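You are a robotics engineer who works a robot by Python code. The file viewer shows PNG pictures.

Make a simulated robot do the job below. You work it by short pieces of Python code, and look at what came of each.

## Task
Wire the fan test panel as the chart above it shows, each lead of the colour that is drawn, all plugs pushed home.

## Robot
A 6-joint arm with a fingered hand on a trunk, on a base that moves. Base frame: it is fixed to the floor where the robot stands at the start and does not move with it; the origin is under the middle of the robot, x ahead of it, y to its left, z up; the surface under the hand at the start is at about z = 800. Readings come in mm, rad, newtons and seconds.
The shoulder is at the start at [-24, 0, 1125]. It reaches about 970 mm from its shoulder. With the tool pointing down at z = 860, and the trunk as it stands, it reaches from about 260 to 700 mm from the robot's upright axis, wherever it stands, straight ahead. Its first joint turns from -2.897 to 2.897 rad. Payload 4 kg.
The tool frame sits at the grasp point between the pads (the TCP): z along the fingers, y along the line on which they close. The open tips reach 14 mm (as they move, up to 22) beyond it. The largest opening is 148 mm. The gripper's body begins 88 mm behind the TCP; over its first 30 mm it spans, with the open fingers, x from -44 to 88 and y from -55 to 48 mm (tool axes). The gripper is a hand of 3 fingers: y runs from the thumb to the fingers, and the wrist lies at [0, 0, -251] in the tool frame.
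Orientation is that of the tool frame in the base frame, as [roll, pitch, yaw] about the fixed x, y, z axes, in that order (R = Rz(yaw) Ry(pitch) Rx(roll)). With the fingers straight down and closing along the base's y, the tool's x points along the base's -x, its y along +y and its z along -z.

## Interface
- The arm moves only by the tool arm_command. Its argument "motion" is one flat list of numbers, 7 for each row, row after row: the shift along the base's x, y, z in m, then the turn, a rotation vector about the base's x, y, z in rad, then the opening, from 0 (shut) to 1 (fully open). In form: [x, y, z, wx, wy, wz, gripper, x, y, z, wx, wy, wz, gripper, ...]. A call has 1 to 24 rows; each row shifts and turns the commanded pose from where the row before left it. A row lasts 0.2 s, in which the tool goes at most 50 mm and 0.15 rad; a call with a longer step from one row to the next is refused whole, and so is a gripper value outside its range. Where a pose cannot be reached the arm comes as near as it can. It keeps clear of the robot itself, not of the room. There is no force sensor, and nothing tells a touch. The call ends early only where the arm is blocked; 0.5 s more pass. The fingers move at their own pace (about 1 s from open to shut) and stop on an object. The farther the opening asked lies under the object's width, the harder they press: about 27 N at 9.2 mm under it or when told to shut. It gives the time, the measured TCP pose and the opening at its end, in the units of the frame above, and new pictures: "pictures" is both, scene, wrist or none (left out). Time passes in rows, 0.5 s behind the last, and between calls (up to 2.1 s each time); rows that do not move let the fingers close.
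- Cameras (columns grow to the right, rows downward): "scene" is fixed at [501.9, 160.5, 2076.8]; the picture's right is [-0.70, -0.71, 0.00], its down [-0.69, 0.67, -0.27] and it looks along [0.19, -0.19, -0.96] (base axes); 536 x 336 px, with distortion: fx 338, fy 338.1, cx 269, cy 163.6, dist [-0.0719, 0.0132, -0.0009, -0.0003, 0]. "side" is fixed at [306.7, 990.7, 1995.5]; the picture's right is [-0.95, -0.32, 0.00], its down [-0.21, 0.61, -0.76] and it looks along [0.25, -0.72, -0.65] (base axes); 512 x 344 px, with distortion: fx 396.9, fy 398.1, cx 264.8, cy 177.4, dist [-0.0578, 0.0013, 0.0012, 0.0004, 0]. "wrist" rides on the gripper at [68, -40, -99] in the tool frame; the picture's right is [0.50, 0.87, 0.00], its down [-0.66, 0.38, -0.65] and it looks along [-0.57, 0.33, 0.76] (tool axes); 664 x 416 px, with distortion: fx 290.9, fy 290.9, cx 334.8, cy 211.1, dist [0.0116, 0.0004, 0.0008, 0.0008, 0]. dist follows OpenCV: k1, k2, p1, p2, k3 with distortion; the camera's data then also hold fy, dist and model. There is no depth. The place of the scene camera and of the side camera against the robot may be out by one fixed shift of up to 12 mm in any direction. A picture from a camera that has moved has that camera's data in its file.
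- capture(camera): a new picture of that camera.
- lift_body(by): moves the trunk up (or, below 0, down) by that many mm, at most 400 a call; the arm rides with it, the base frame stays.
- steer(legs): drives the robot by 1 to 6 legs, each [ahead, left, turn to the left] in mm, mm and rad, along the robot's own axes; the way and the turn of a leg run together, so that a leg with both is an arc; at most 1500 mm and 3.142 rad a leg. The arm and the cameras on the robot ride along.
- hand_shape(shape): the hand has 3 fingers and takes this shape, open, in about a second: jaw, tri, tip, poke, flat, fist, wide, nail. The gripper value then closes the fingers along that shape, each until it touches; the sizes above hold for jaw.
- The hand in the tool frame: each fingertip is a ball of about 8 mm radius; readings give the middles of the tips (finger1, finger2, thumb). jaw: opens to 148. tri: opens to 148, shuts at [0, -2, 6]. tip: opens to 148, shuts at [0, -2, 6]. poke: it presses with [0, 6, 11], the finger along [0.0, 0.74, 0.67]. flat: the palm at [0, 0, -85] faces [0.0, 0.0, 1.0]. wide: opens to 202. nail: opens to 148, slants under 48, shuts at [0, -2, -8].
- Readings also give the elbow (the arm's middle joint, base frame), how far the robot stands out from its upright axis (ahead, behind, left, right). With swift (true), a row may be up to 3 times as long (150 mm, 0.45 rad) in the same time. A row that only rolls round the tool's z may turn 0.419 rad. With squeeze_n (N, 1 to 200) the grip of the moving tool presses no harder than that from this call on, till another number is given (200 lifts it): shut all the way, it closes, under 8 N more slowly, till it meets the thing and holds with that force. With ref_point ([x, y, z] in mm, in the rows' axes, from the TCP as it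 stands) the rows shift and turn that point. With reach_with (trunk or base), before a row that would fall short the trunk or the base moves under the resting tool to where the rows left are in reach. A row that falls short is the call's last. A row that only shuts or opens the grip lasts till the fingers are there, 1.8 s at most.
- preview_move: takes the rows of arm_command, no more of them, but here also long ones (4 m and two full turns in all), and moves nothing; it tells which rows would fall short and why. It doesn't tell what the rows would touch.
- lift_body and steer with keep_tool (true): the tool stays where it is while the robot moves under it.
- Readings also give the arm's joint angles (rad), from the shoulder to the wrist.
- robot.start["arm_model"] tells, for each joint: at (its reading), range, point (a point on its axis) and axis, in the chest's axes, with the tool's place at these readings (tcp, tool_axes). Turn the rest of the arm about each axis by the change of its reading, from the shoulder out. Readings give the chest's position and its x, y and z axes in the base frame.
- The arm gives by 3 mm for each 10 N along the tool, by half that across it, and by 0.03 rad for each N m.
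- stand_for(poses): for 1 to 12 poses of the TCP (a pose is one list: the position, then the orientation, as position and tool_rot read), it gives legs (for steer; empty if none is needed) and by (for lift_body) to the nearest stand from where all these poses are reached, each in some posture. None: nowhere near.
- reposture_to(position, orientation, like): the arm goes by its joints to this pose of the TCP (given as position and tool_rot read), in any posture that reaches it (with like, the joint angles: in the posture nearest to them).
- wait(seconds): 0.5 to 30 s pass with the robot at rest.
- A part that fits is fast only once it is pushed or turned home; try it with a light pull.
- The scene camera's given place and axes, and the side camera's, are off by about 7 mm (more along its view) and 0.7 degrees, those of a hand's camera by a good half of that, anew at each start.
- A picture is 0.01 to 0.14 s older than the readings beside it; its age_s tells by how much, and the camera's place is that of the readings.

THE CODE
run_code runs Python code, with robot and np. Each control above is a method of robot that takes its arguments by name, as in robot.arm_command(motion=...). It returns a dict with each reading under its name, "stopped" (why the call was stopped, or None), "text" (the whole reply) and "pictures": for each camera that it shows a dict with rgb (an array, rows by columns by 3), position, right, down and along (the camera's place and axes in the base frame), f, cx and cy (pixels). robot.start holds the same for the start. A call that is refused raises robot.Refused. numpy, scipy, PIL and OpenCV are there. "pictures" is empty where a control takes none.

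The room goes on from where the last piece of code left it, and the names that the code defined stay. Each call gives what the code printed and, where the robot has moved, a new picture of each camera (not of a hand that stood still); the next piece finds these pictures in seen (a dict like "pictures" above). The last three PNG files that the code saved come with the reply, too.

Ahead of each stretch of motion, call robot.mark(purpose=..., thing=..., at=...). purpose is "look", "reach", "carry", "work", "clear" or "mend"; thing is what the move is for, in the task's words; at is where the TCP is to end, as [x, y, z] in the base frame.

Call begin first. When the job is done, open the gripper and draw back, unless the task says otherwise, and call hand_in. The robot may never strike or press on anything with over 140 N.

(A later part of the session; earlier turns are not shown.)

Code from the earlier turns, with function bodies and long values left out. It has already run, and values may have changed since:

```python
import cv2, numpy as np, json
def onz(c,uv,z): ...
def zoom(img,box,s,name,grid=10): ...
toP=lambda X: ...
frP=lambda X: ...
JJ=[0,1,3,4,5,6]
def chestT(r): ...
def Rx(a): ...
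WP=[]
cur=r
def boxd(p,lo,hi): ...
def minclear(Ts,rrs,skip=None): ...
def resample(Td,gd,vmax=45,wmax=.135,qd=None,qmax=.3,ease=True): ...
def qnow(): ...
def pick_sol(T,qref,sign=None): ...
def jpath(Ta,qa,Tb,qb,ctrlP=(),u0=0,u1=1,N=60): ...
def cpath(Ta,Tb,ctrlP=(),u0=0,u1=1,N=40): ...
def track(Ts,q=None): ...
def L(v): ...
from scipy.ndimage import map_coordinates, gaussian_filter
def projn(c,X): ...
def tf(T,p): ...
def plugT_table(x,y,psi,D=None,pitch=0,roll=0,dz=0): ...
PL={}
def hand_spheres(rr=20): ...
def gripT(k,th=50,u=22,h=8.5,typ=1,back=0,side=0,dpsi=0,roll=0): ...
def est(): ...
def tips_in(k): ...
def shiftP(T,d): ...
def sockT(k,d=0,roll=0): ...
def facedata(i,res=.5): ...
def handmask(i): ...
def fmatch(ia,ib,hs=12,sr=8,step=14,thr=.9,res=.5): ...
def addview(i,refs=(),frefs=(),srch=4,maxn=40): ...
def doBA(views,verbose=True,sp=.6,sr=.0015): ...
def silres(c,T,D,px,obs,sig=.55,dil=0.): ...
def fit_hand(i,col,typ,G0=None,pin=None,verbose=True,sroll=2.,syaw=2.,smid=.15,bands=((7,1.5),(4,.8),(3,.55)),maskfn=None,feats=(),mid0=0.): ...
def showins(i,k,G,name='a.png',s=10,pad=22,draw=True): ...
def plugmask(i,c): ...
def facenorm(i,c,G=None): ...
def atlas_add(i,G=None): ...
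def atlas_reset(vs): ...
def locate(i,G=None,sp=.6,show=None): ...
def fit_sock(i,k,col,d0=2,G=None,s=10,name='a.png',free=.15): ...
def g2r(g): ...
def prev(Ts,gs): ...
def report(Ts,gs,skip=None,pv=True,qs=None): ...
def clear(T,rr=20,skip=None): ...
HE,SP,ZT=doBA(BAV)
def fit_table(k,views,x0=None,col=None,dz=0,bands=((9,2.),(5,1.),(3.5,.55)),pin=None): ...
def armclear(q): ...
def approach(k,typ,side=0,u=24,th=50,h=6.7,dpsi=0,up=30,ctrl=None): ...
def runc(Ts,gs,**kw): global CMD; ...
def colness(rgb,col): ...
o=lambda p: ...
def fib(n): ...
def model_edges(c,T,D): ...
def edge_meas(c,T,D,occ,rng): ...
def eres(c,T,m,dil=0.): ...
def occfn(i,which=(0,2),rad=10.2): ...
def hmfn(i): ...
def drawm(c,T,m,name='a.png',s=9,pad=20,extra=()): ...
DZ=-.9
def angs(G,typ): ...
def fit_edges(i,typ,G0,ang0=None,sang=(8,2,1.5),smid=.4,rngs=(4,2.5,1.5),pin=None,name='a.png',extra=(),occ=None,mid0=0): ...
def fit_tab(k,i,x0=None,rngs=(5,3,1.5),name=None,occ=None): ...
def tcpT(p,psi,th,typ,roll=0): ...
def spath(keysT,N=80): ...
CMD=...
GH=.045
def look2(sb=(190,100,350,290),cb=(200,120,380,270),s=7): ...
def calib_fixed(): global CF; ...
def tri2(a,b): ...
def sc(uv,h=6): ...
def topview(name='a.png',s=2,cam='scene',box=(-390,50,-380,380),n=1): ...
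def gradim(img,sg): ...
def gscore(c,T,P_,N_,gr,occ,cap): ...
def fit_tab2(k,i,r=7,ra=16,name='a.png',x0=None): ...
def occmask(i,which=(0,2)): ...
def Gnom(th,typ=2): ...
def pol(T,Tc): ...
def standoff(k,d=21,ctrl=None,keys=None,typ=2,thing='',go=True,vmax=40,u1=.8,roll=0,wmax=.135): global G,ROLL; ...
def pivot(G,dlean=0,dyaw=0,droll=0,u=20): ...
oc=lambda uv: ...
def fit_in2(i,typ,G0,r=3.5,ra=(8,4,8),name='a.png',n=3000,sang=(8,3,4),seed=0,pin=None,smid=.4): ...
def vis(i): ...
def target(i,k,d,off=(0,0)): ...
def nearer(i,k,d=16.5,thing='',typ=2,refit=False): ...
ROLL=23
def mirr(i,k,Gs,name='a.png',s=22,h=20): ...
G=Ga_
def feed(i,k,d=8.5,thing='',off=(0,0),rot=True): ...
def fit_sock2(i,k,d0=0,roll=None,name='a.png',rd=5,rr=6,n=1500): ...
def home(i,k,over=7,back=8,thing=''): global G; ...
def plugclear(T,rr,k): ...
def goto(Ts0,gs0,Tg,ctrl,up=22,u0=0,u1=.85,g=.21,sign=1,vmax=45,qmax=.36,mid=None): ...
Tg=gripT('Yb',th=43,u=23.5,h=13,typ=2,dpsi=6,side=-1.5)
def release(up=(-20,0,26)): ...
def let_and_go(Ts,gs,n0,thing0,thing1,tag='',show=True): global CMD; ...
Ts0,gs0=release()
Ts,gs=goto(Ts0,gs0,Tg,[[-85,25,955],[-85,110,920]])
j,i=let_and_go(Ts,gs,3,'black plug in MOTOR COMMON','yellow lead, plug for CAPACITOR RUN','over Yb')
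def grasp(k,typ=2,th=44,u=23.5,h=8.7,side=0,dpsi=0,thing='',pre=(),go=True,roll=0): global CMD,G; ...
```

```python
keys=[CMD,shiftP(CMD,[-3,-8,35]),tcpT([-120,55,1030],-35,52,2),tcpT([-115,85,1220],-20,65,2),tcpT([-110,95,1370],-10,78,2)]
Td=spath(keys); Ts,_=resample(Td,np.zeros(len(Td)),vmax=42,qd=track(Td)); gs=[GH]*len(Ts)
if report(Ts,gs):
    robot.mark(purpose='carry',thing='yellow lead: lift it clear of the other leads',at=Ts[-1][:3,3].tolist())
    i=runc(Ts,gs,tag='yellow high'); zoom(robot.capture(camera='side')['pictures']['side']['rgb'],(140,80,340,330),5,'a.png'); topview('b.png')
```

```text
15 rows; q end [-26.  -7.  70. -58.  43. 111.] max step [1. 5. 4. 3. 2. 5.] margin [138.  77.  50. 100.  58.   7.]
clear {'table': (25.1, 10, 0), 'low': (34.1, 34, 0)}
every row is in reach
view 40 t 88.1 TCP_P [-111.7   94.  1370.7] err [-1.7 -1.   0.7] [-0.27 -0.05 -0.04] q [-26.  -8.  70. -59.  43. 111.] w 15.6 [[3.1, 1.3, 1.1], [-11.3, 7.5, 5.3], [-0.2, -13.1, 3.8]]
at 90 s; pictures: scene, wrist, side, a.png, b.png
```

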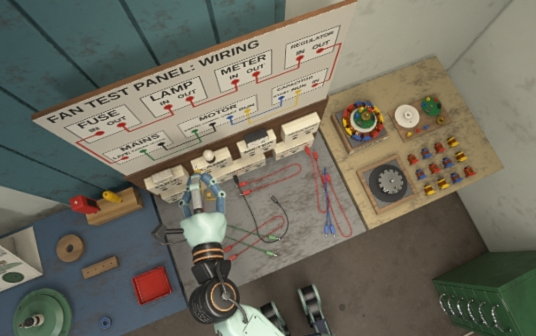

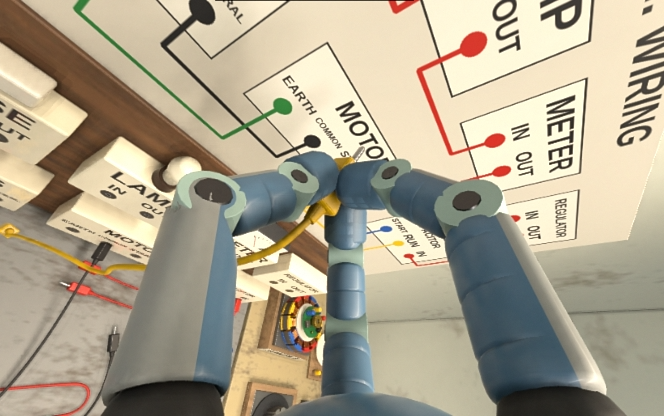

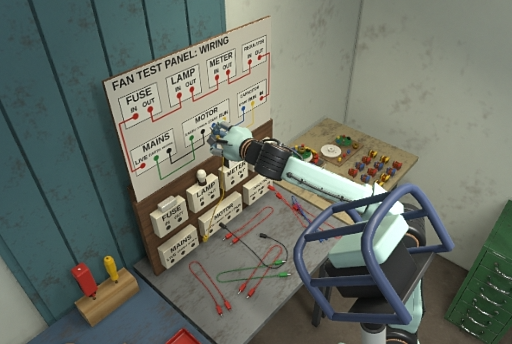

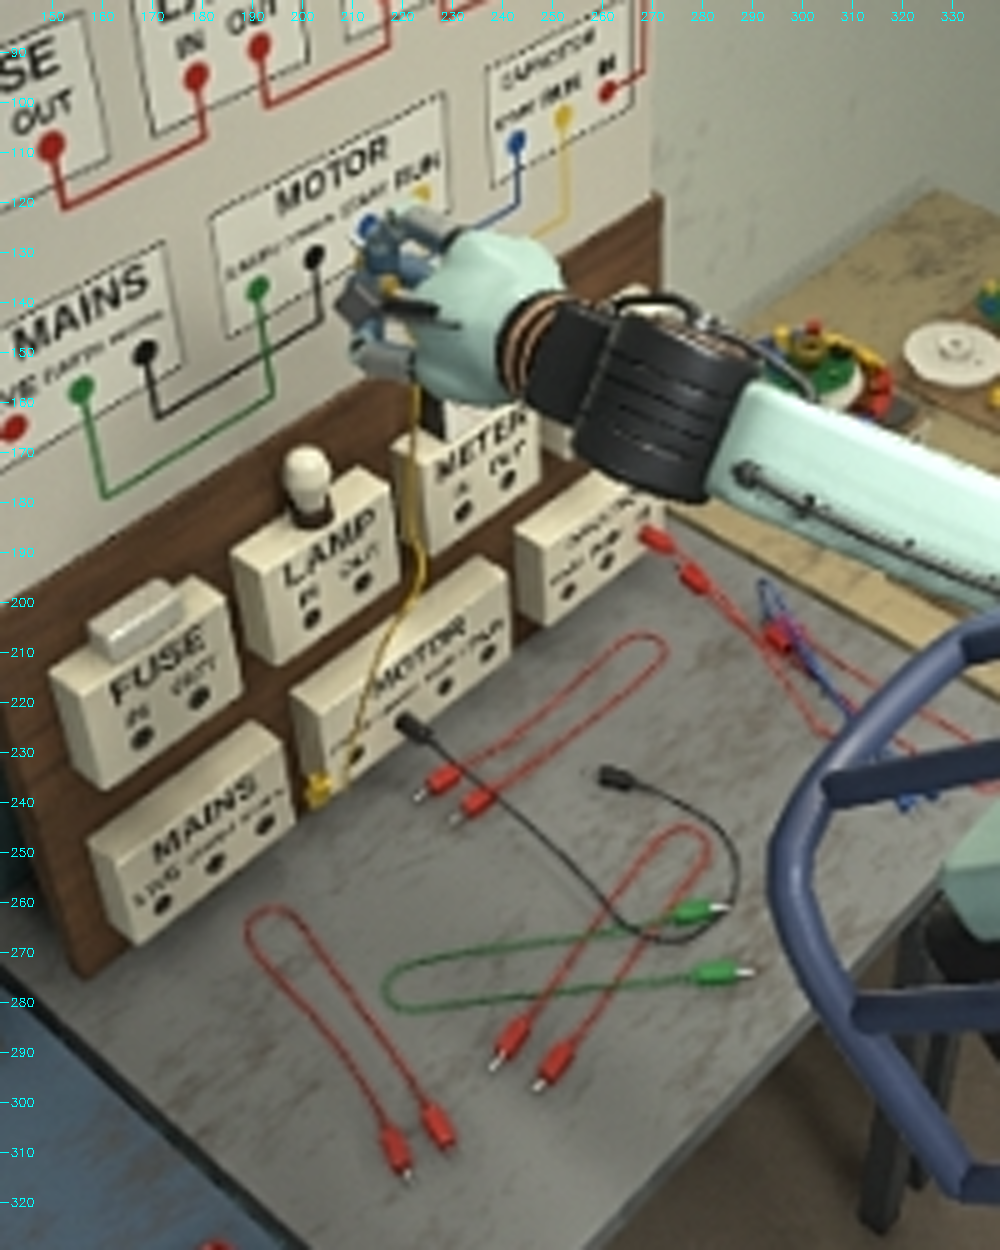

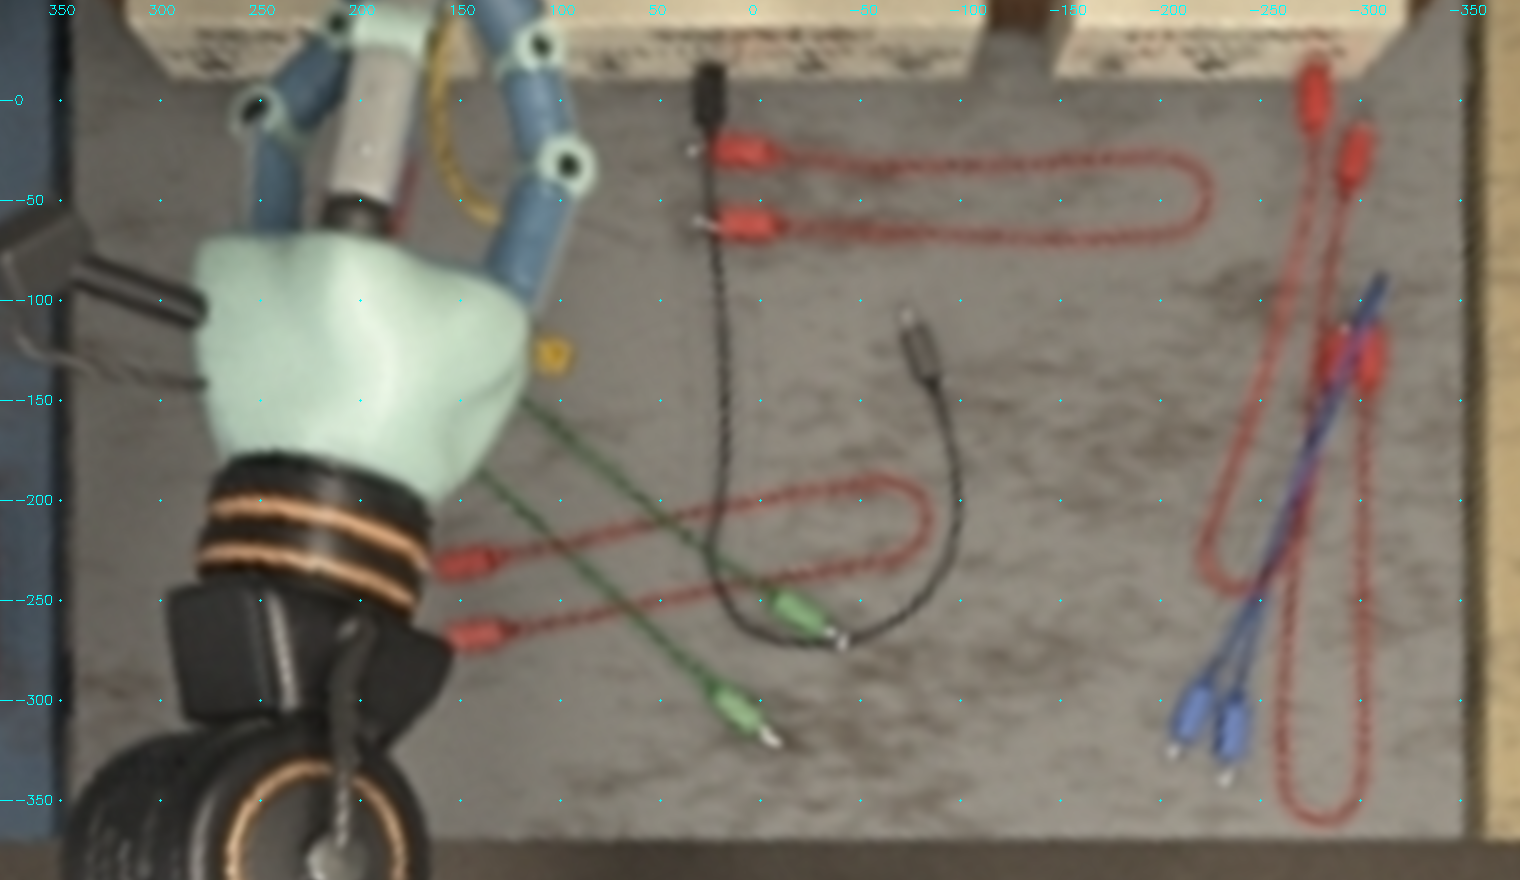

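```python
uv=projn(CF['scene'],frP([-128,104,ZT+4])); print(tri2(uv,(203,238)))
G=fit_in2(40,2,G,r=2.5,ra=(8,3,5),name='a.png')
for roll in (0,10,-10):
    Th=sockT('cR',0,roll)@np.linalg.inv(G); print(roll,clear(Th,14),clear(Th,23)['cI'],pol(Th,chestT(cur)))
```

```text
(array([-112.,  129.,  953.]), [array([-14.5,  -6.7]), array([15.6,  1.2])])
score 0.55 [51.9  4.8 -0.7]
in hand: lean,roll,yaw [52.6  1.3  0.1] tips in plug [[-16.4, 1.1, 14.1], [-18.7, -11.2, 3.9], [-20.4, 12.2, 4.8]] pin tip [ 8.64  6.23 33.8 ] n 32 rms 0.68
overlay origin [283 125] scale 9
0 {'table': (63.8, 10), 'low': (-0.4, 0), 'up': (53.7, 5), 'board': (35.6, 0), 'right': (132.7, 14), 'cI': (5.3, 13), 'mC': (176.9, 34)} (1.4, 12) 25/83/-33
10 {'table': (60.4, 12), 'low': (-0.4, 0), 'up': (54.9, 5), 'board': (35.6, 0), 'right': (128.4, 19), 'cI': (4.1, 13), 'mC': (184.6, 24)} (1.1, 12) 34/81/-24
-10 {'table': (61.3, 22), 'low': (-0.4, 0), 'up': (54.6, 5), 'board': (35.6, 0), 'right': (136.0, 14), 'cI': (8.5, 12), 'mC': (154.4, 34)} (2.8, 12) 16/90/-46
at 90 s; pictures: a.png
```

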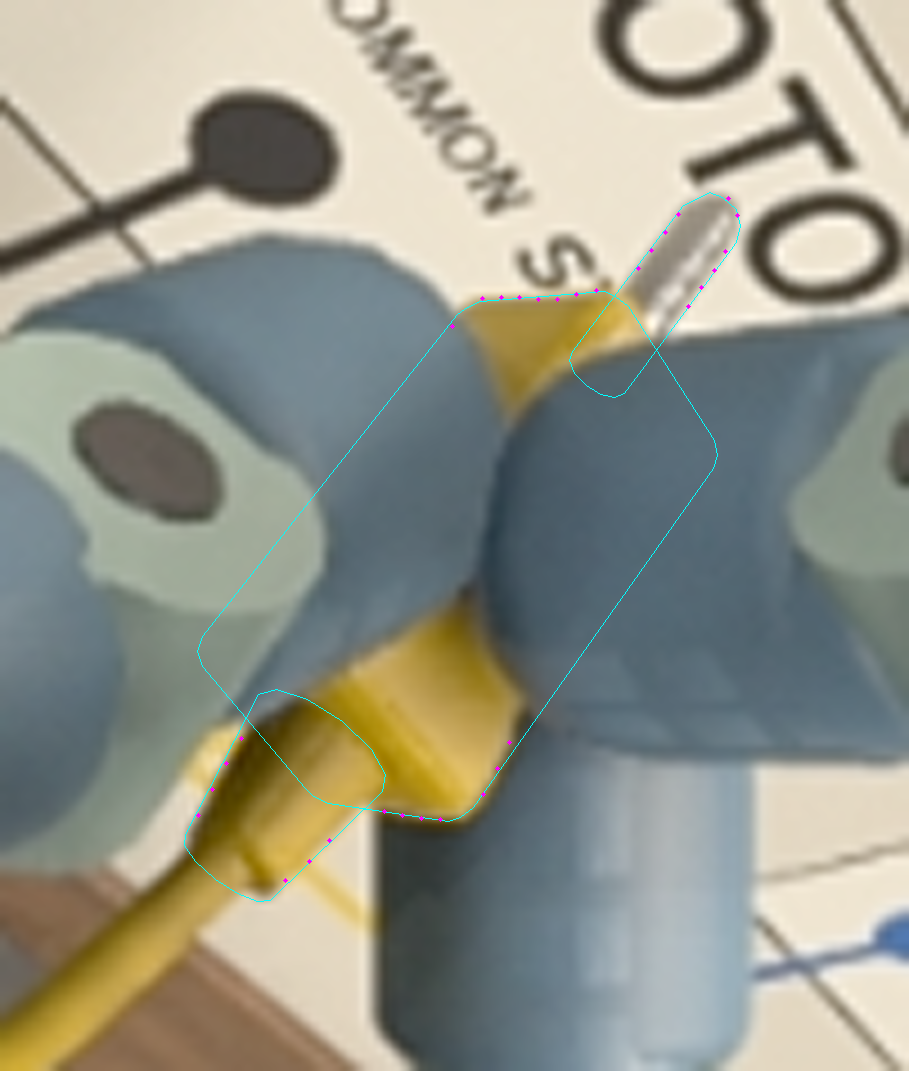

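```python
look2(sb=(170,170,270,270),cb=(180,170,280,260),s=9)
```

```text
at 93 s; pictures: a.png, b.png
```

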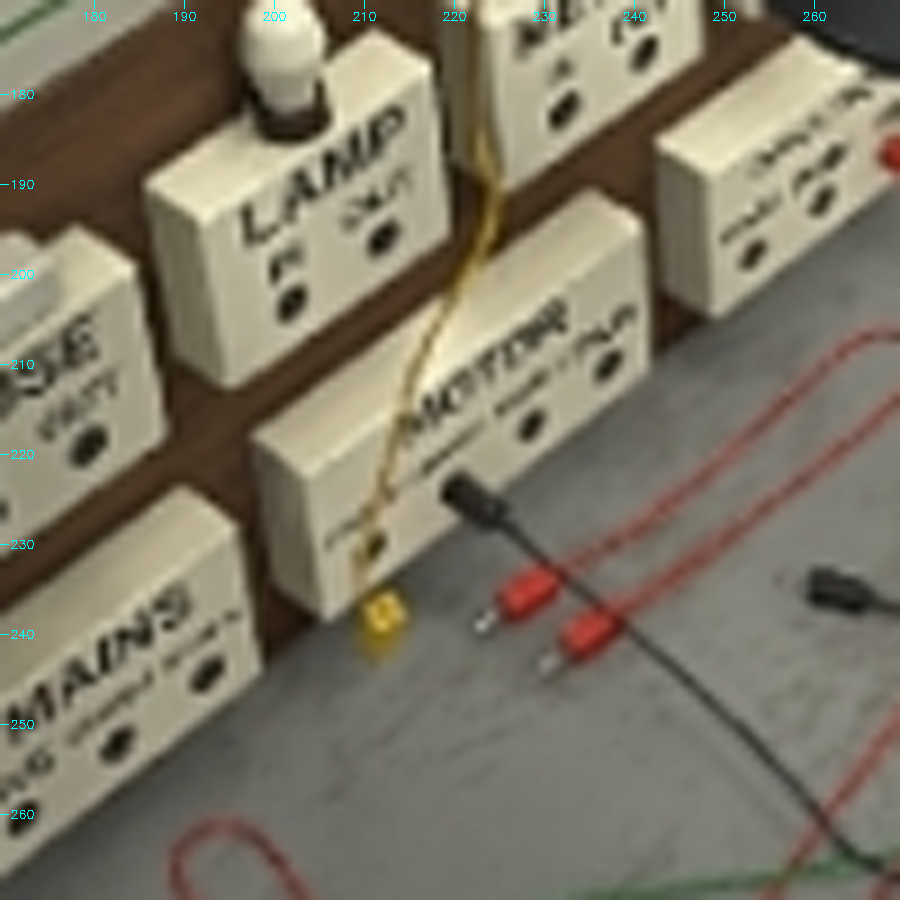

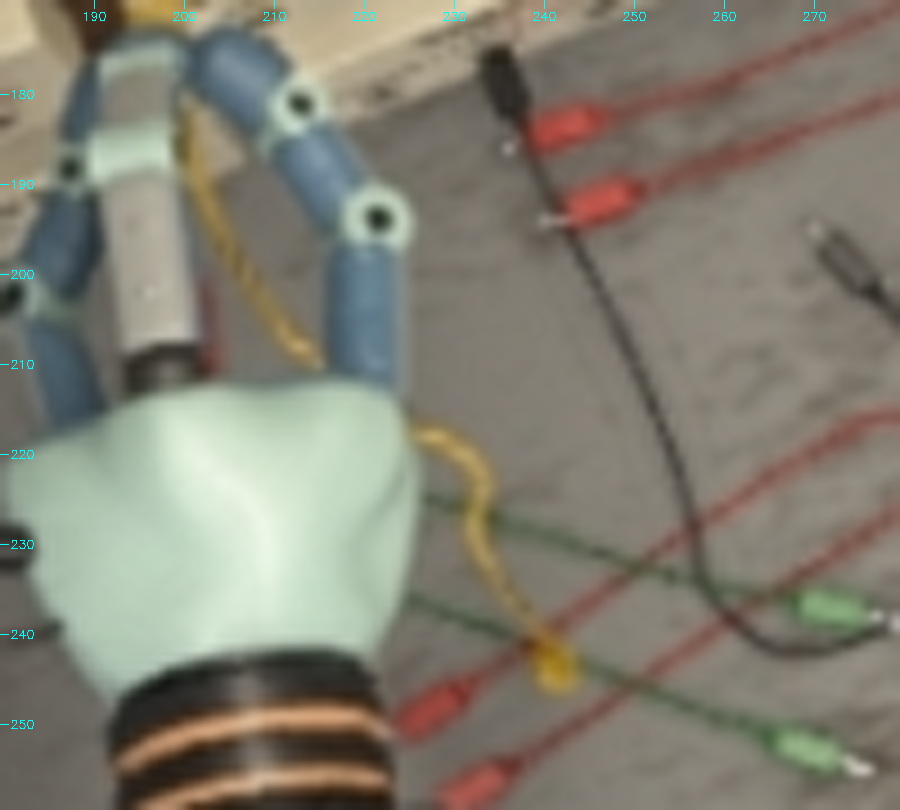

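```python
def yblob(im,box):
    x0,y0,x1,y1=box; a=im[y0:y1,x0:x1].astype(float); y=np.minimum(a[...,0],a[...,1])-a[...,2]; y=gaussian_filter(y,1.6); v,u=np.unravel_index(y.argmax(),y.shape); return np.array([u+x0,v+y0]),y.max()
out=[]
for n in range(14):
    r=robot.capture(camera='side'); pic=r['pictures']['side']; uv,s=yblob(pic['rgb'],(180,222,250,265))
    P_=toP(onz(CF['side'],uv.astype(float),885)); out.append((r.get('t'),pic.get('age_s'),*np.round(P_[:2]),round(s)))
print(r.keys()); 
for o in out: print(o)
```

```text
dict_keys(['stopped', 'text', 'taken', 'pictures'])
(None, 0.051, np.float64(-127.0), np.float64(110.0), 69)
(None, 0.078, np.float64(-90.0), np.float64(-23.0), 33)
(None, 0.105, np.float64(-165.0), np.float64(77.0), 74)
(None, 0.066, np.float64(-56.0), np.float64(105.0), 68)
(None, 0.103, np.float64(-119.0), np.float64(112.0), 68)
(None, 0.074, np.float64(-91.0), np.float64(-17.0), 34)
(None, 0.055, np.float64(-128.0), np.float64(85.0), 67)
(None, 0.049, np.float64(-77.0), np.float64(111.0), 65)
(None, 0.077, np.float64(-178.0), np.float64(101.0), 68)
(None, 0.047, np.float64(-201.0), np.float64(75.0), 98)
(None, 0.085, np.float64(-96.0), np.float64(89.0), 73)
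(None, 0.052, np.float64(-124.0), np.float64(107.0), 72)
(None, 0.1, np.float64(-210.0), np.float64(85.0), 93)
(None, 0.06, np.float64(-151.0), np.float64(83.0), 81)
at 101 s; pictures: none, as the robot has not moved
```

```python
K1=tcpT([-100,-160,1345],-5,78,2)
Td=cpath(CMD,K1,[[-110,70,1430],[-100,-150,1440]],N=80)
u=np.linspace(0,1,15)[1:]; s=(u-np.sin(2*np.pi*u)/(2*np.pi)*.7)
Ts=[Td[int(round(x*79))] for x in s]
Ts+=[shiftP(K1,[0,0,-z]) for z in (12,21,26,29,32,35,38,41,44)]
gs=[GH]*len(Ts); print(np.round(np.degrees(track(Ts)[:,JJ]))[::2])
if report(Ts,gs):
    robot.mark(purpose='carry',thing='yellow lead: lay its free end in the middle of the table',at=Ts[-1][:3,3].tolist())
    i=runc(Ts,gs,tag='Ya touching'); look2(sb=(220,150,340,270),cb=(240,140,360,260),s=8)
```

```text
[[-25.  -7.  69. -57.  43. 110.]
 [-23.  -7.  66. -52.  43. 105.]
 [-14.  -7.  63. -37.  40.  92.]
 [  6.  -7.  60.  -3.  36.  64.]
 [ 23.  -5.  62.  28.  36.  38.]
 [ 29.  -5.  67.  44.  35.  23.]
 [ 30.  -5.  71.  50.  34.  17.]
 [ 30.  -6.  75.  54.  31.  12.]
 [ 30.  -7.  78.  57.  30.   8.]
 [ 30.  -7.  80.  59.  29.   6.]
 [ 30.  -7.  81.  60.  29.   5.]
 [ 30.  -7.  82.  62.  28.   3.]]
23 rows; q end [30. -7. 82. 62. 28.  3.] max step [11.  1.  3. 19.  2. 16.] margin [134.  77.  58. 102.  72.  62.]
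clear {}
every row is in reach
view 41 t 108.8 TCP_P [-101.6 -161.8 1301.8] err [-1.6 -1.8  0.8] [-0.29 -0.5   0.08] q [30. -7. 83. 64. 28.  1.] w 15.7 [[3.5, 0.7, 0.9], [-11.3, 7.5, 5.3], [-0.2, -13.1, 3.8]]
at 111 s; pictures: scene, wrist, side, a.png, b.png
```

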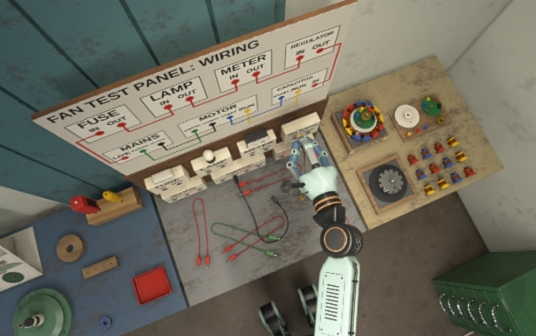

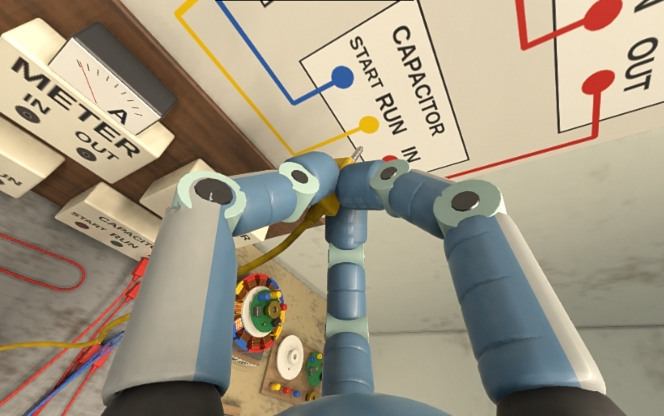

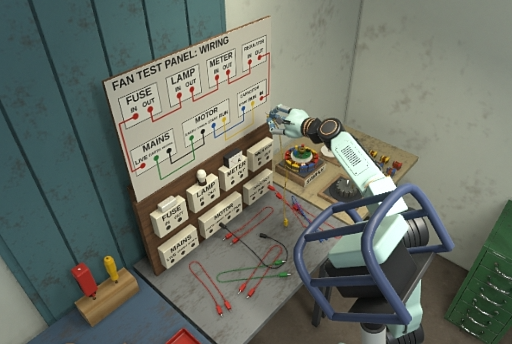

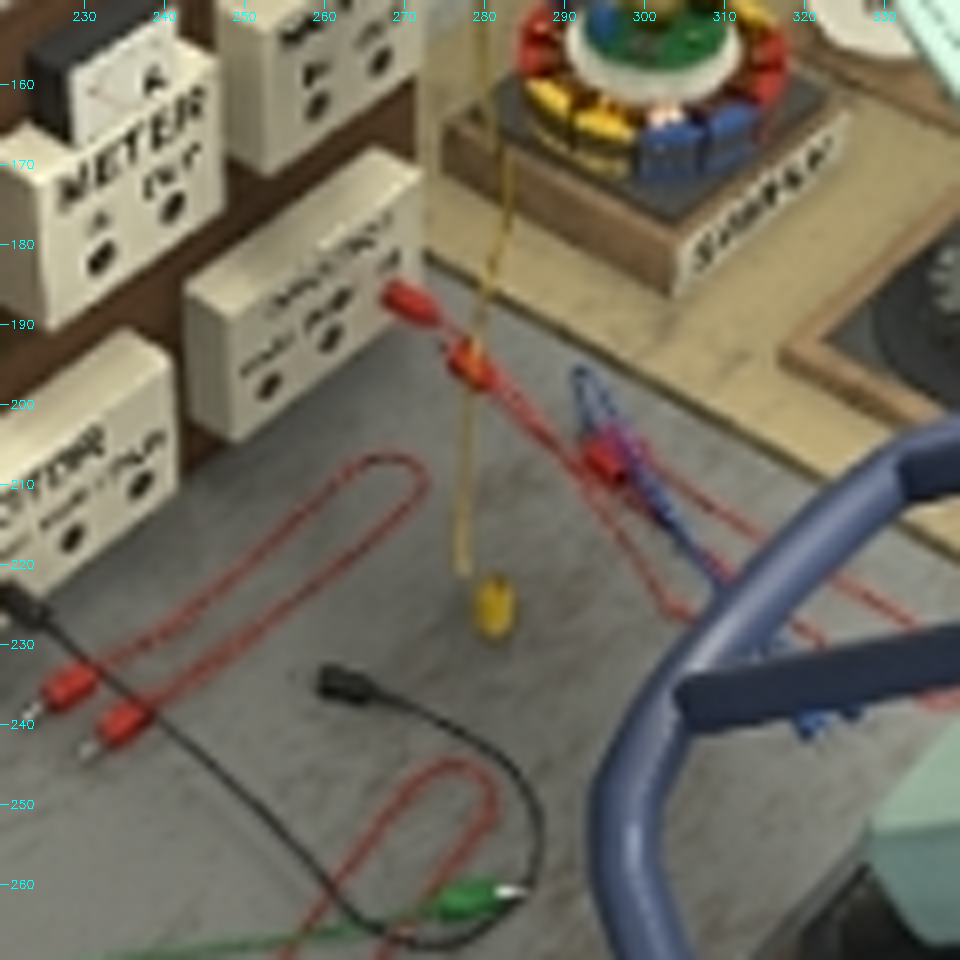

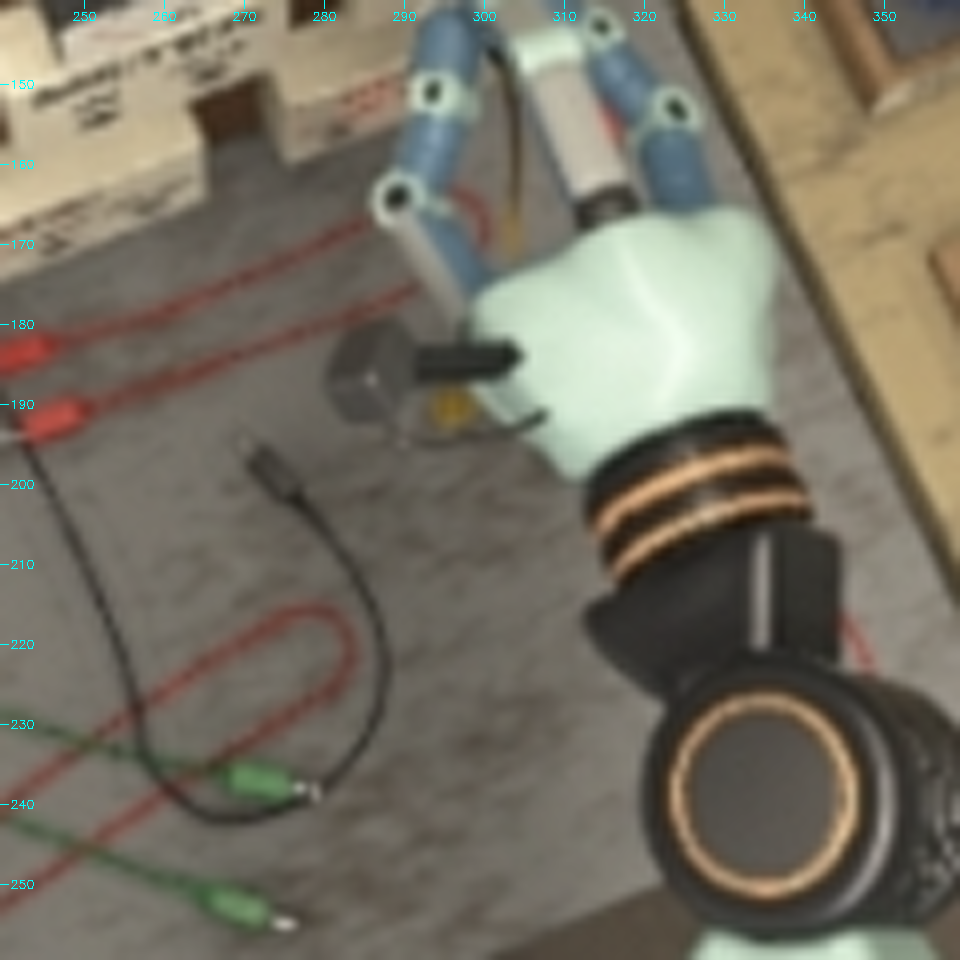

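```python
for n in range(5):
    a=robot.capture(camera='side'); b=robot.capture(camera='scene')
    ua,sa=yblob(a['pictures']['side']['rgb'],(255,205,300,250)); ub,sb=yblob(b['pictures']['scene']['rgb'],(275,172,315,215))
    print(a['taken'],ua,round(sa),ub,round(sb),tri2(ub,ua), np.round(toP(onz(CF['side'],ua.astype(float),828))))
zoom(a['pictures']['side']['rgb'],(250,190,320,250),12,'a.png')
```

```text
[281 220] 65 [298 197] 47 (array([-159., -160.,  851.]), [array([-0.8, -0.5]), array([0.8, 0.1])]) [-143. -175.  828.]
 [274 224] 63 [290 191] 19 (array([-126., -150.,  813.]), [array([0.4, 0.3]), array([-0.5, -0.1])]) [-136. -140.  828.]
 [280 220] 61 [299 196] 33 (array([-154., -164.,  843.]), [array([-1.4, -0.8]), array([1.5, 0.1])]) [-140. -173.  828.]
 [276 224] 62 [290 192] 29 (array([-133., -149.,  819.]), [array([1.1, 0.7]), array([-1.2, -0.1])]) [-142. -145.  828.]
 [281 221] 61 [299 196] 31 (array([-155., -167.,  837.]), [array([-0.9, -0.5]), array([1. , 0.1])]) [-147. -171.  828.]
at 117 s; pictures: a.png
```

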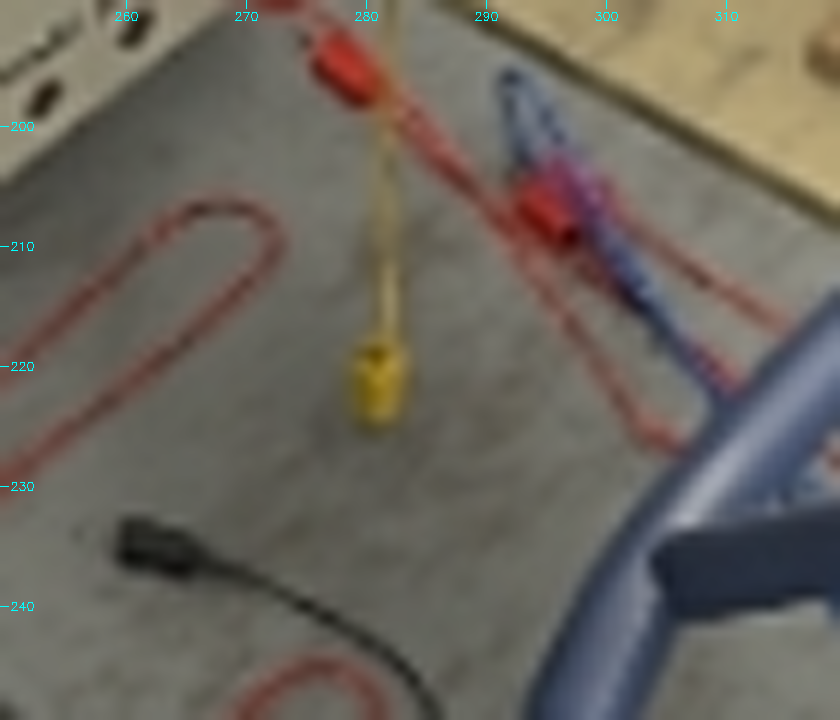

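```python
keys=[tcpT([-108,-158,1280],-5,77,2),tcpT([-170,-148,1205],-6,70,2),tcpT([-165,-180,1060],-3,60,2),tcpT([-100,-212,915],0,54,2)]
i=standoff('cR',keys=keys,thing='yellow lead to CAPACITOR RUN',roll=-5,vmax=38); topview('c.png')
```

```text
at home {'table': (63.2, 20), 'low': (-0.4, 0), 'up': (53.9, 5), 'board': (35.6, 0), 'right': (134.2, 14), 'cI': (6.8, 13), 'mC': (165.6, 34)} 21/85/-38
16 rows; q end [ 26.  22.  95.  90.  21. -45.] max step [3. 5. 7. 4. 4. 6.] margin [130.  67.  35.  70.  85. 123.]
clear {'low': (20.6, 0, 15), 'cI': (16.6, 12, 15)}
every row is in reach
view 42 t 123.0 TCP_P [ -41.6 -215.2  879.2] err [-1.3 -2.1 -1. ] [-0.07 -0.1   0.24] q [ 27.  22.  95.  91.  22. -46.] w 15.0 [[2.2, 0.0, -0.9], [-11.3, 7.5, 5.3], [-0.2, -13.1, 3.8]]
score 0.49 [55.8  1.5 -0.4]
in hand: lean,roll,yaw [57.6 -1.3 -0.4] tips in plug [[-19.3, 1.9, 13.9], [-18.5, -11.6, 4.1], [-19.9, 11.8, 3.8]] pin tip [ 6.87  4.25 34.71] n 28 rms 0.54
overlay origin [283 126] scale 9
locate: nudge [-0.01  1.39 -0.06] pts 2502 rms 0.097
overlay origin [281 100] scale 10
plug face vs socket [-23.03   0.    -2.42] pin tip [-9.08  0.1  -3.62] roll,pitch,yaw [-2.5  4.9  0.4]
at 123 s; pictures: scene, wrist, side, b.png, a.png, c.png
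```

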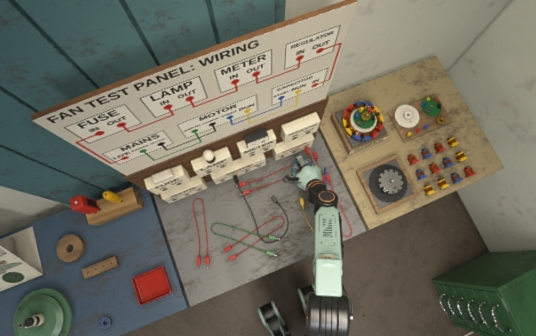

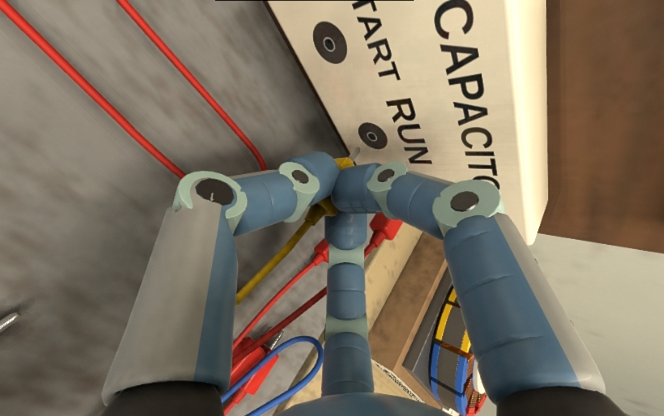

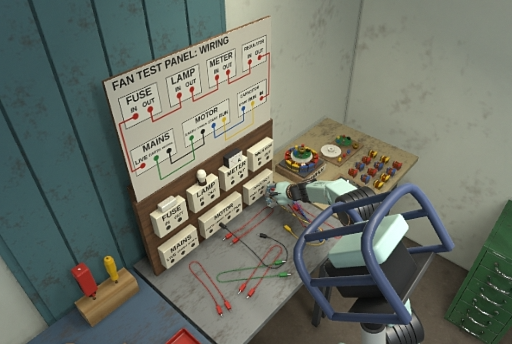

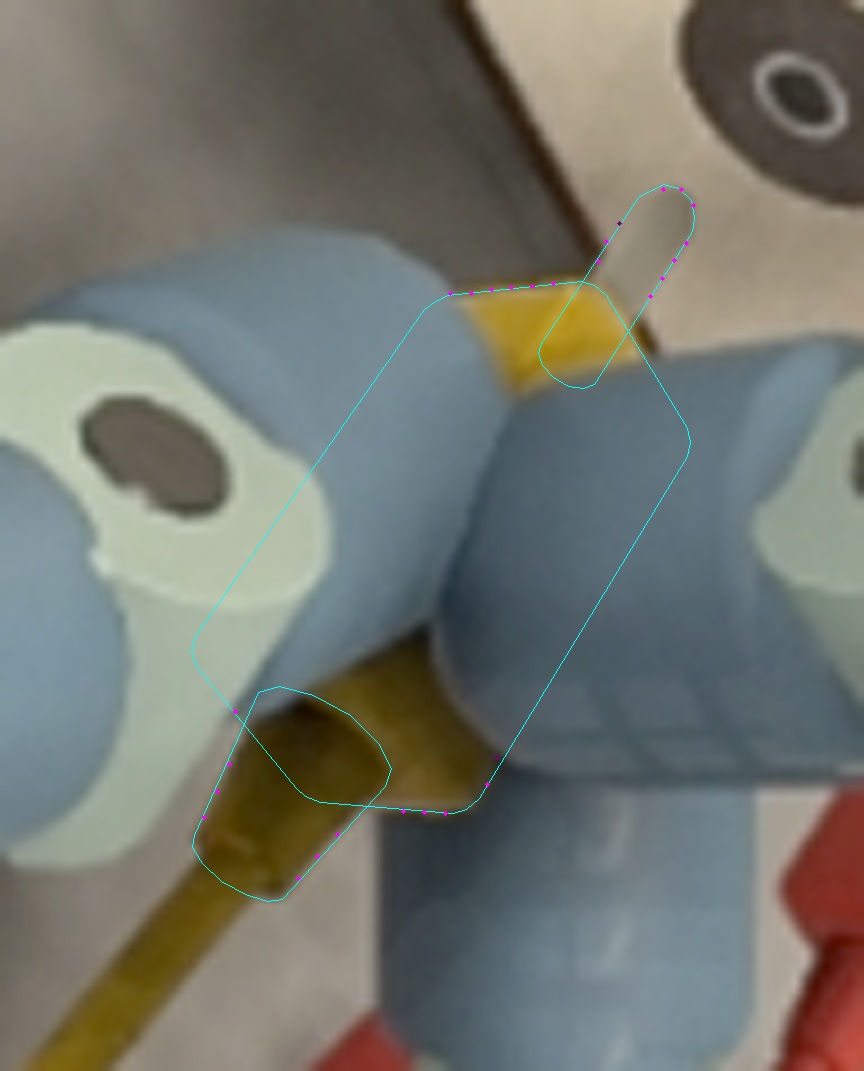

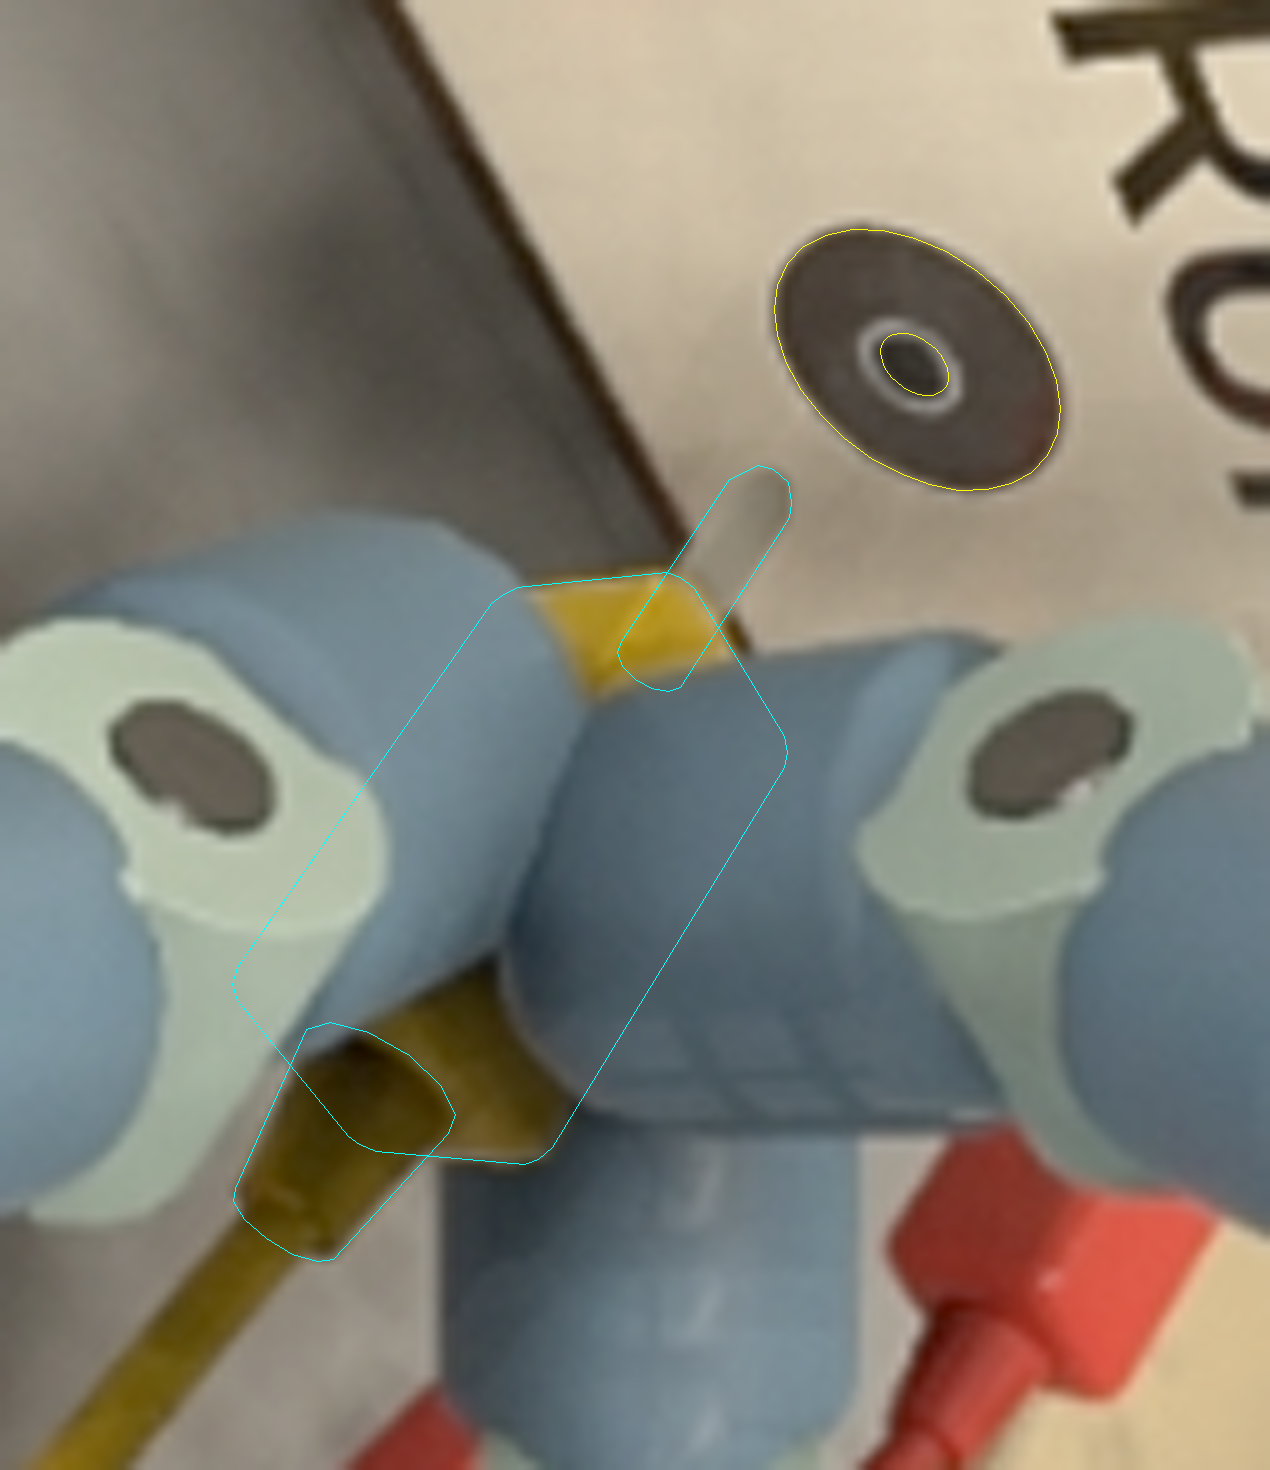

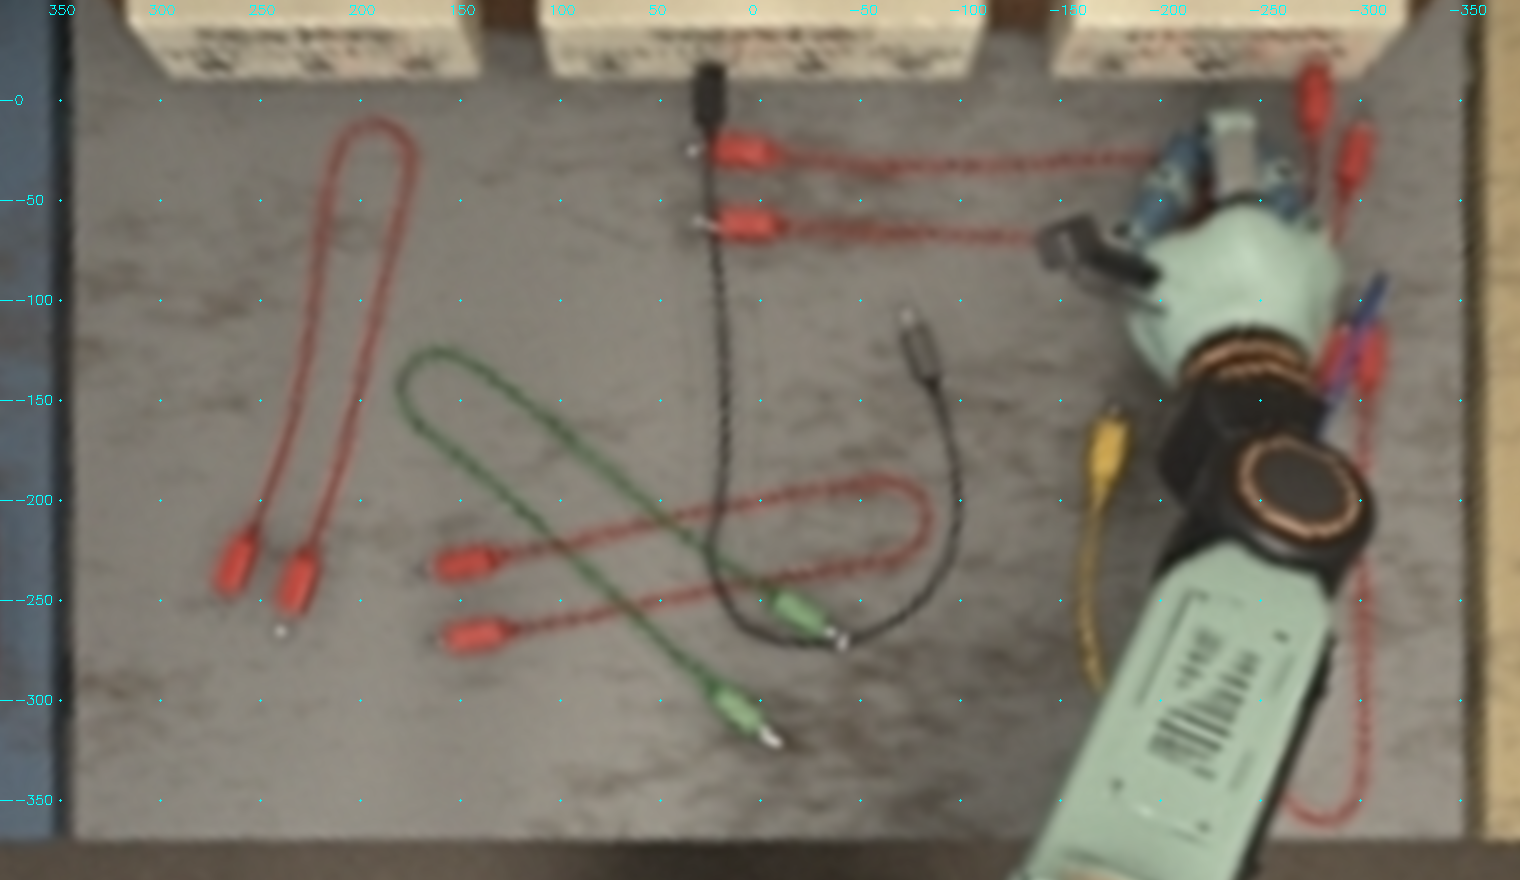

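```python
def nearer(i,k,d=16.5,thing='',typ=2):
    global G
    Te=target(i,k,d); Ts,_=resample(cpath(CMD,Te,N=6),np.zeros(6),vmax=5,wmax=.05,ease=False); gs=[GH]*len(Ts)
    if not report(Ts,gs): return None
    robot.mark(purpose='carry',thing=thing,at=Te[:3,3].tolist())
    j=runc(Ts,gs,tag='at '+k); locate(j,G); G=fit_in2(j,typ,G,r=1.2,ra=(3,3,3),name=None,n=1500); showins(j,k,G,s=9,pad=14); mirr(j,k,[G],name='b.png',s=14); return j
PL['Ya']=np.array([-163,-174,-8.])
i=nearer(42,'cR',thing='yellow lead to CAPACITOR RUN')
```

```text
2 rows; q end [ 26.  22.  98. 113.  22. -68.] max step [ 1.  0.  1. 11.  1. 12.] margin [138.  96.  49.  51.  93. 104.]
clear {'low': (16.1, 0, 1), 'cI': (13.2, 12, 1)}
every row is in reach
view 43 t 123.9 TCP_P [ -36.6 -214.5  880.6] err [-1.6 -2.  -0.4] [-0.16 -0.39  0.16] q [ 26.  22.  98. 115.  23. -70.] w 14.9 [[1.1, 0.2, -0.8], [-11.3, 7.5, 5.3], [-0.2, -13.1, 3.8]]
locate: nudge [-0.43  1.56 -0.12] pts 2411 rms 0.102
score 0.42 [57.3 -1.  -0.5]
in hand: lean,roll,yaw [59.  -1.6  0.6] tips in plug [[-20.0, 1.4, 13.4], [-18.3, -11.4, 4.5], [-20.2, 12.0, 4.0]] pin tip [ 5.64  4.38 35.28] n 26 rms 0.87
overlay origin [289 116] scale 9
plug face vs socket [-1.737e+01 -3.800e-01  1.000e-02] pin tip [-3.38 -0.69 -0.26] roll,pitch,yaw [-4.7  1.1 -1.3]
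at 124 s; pictures: scene, wrist, side, a.png, b.png
```

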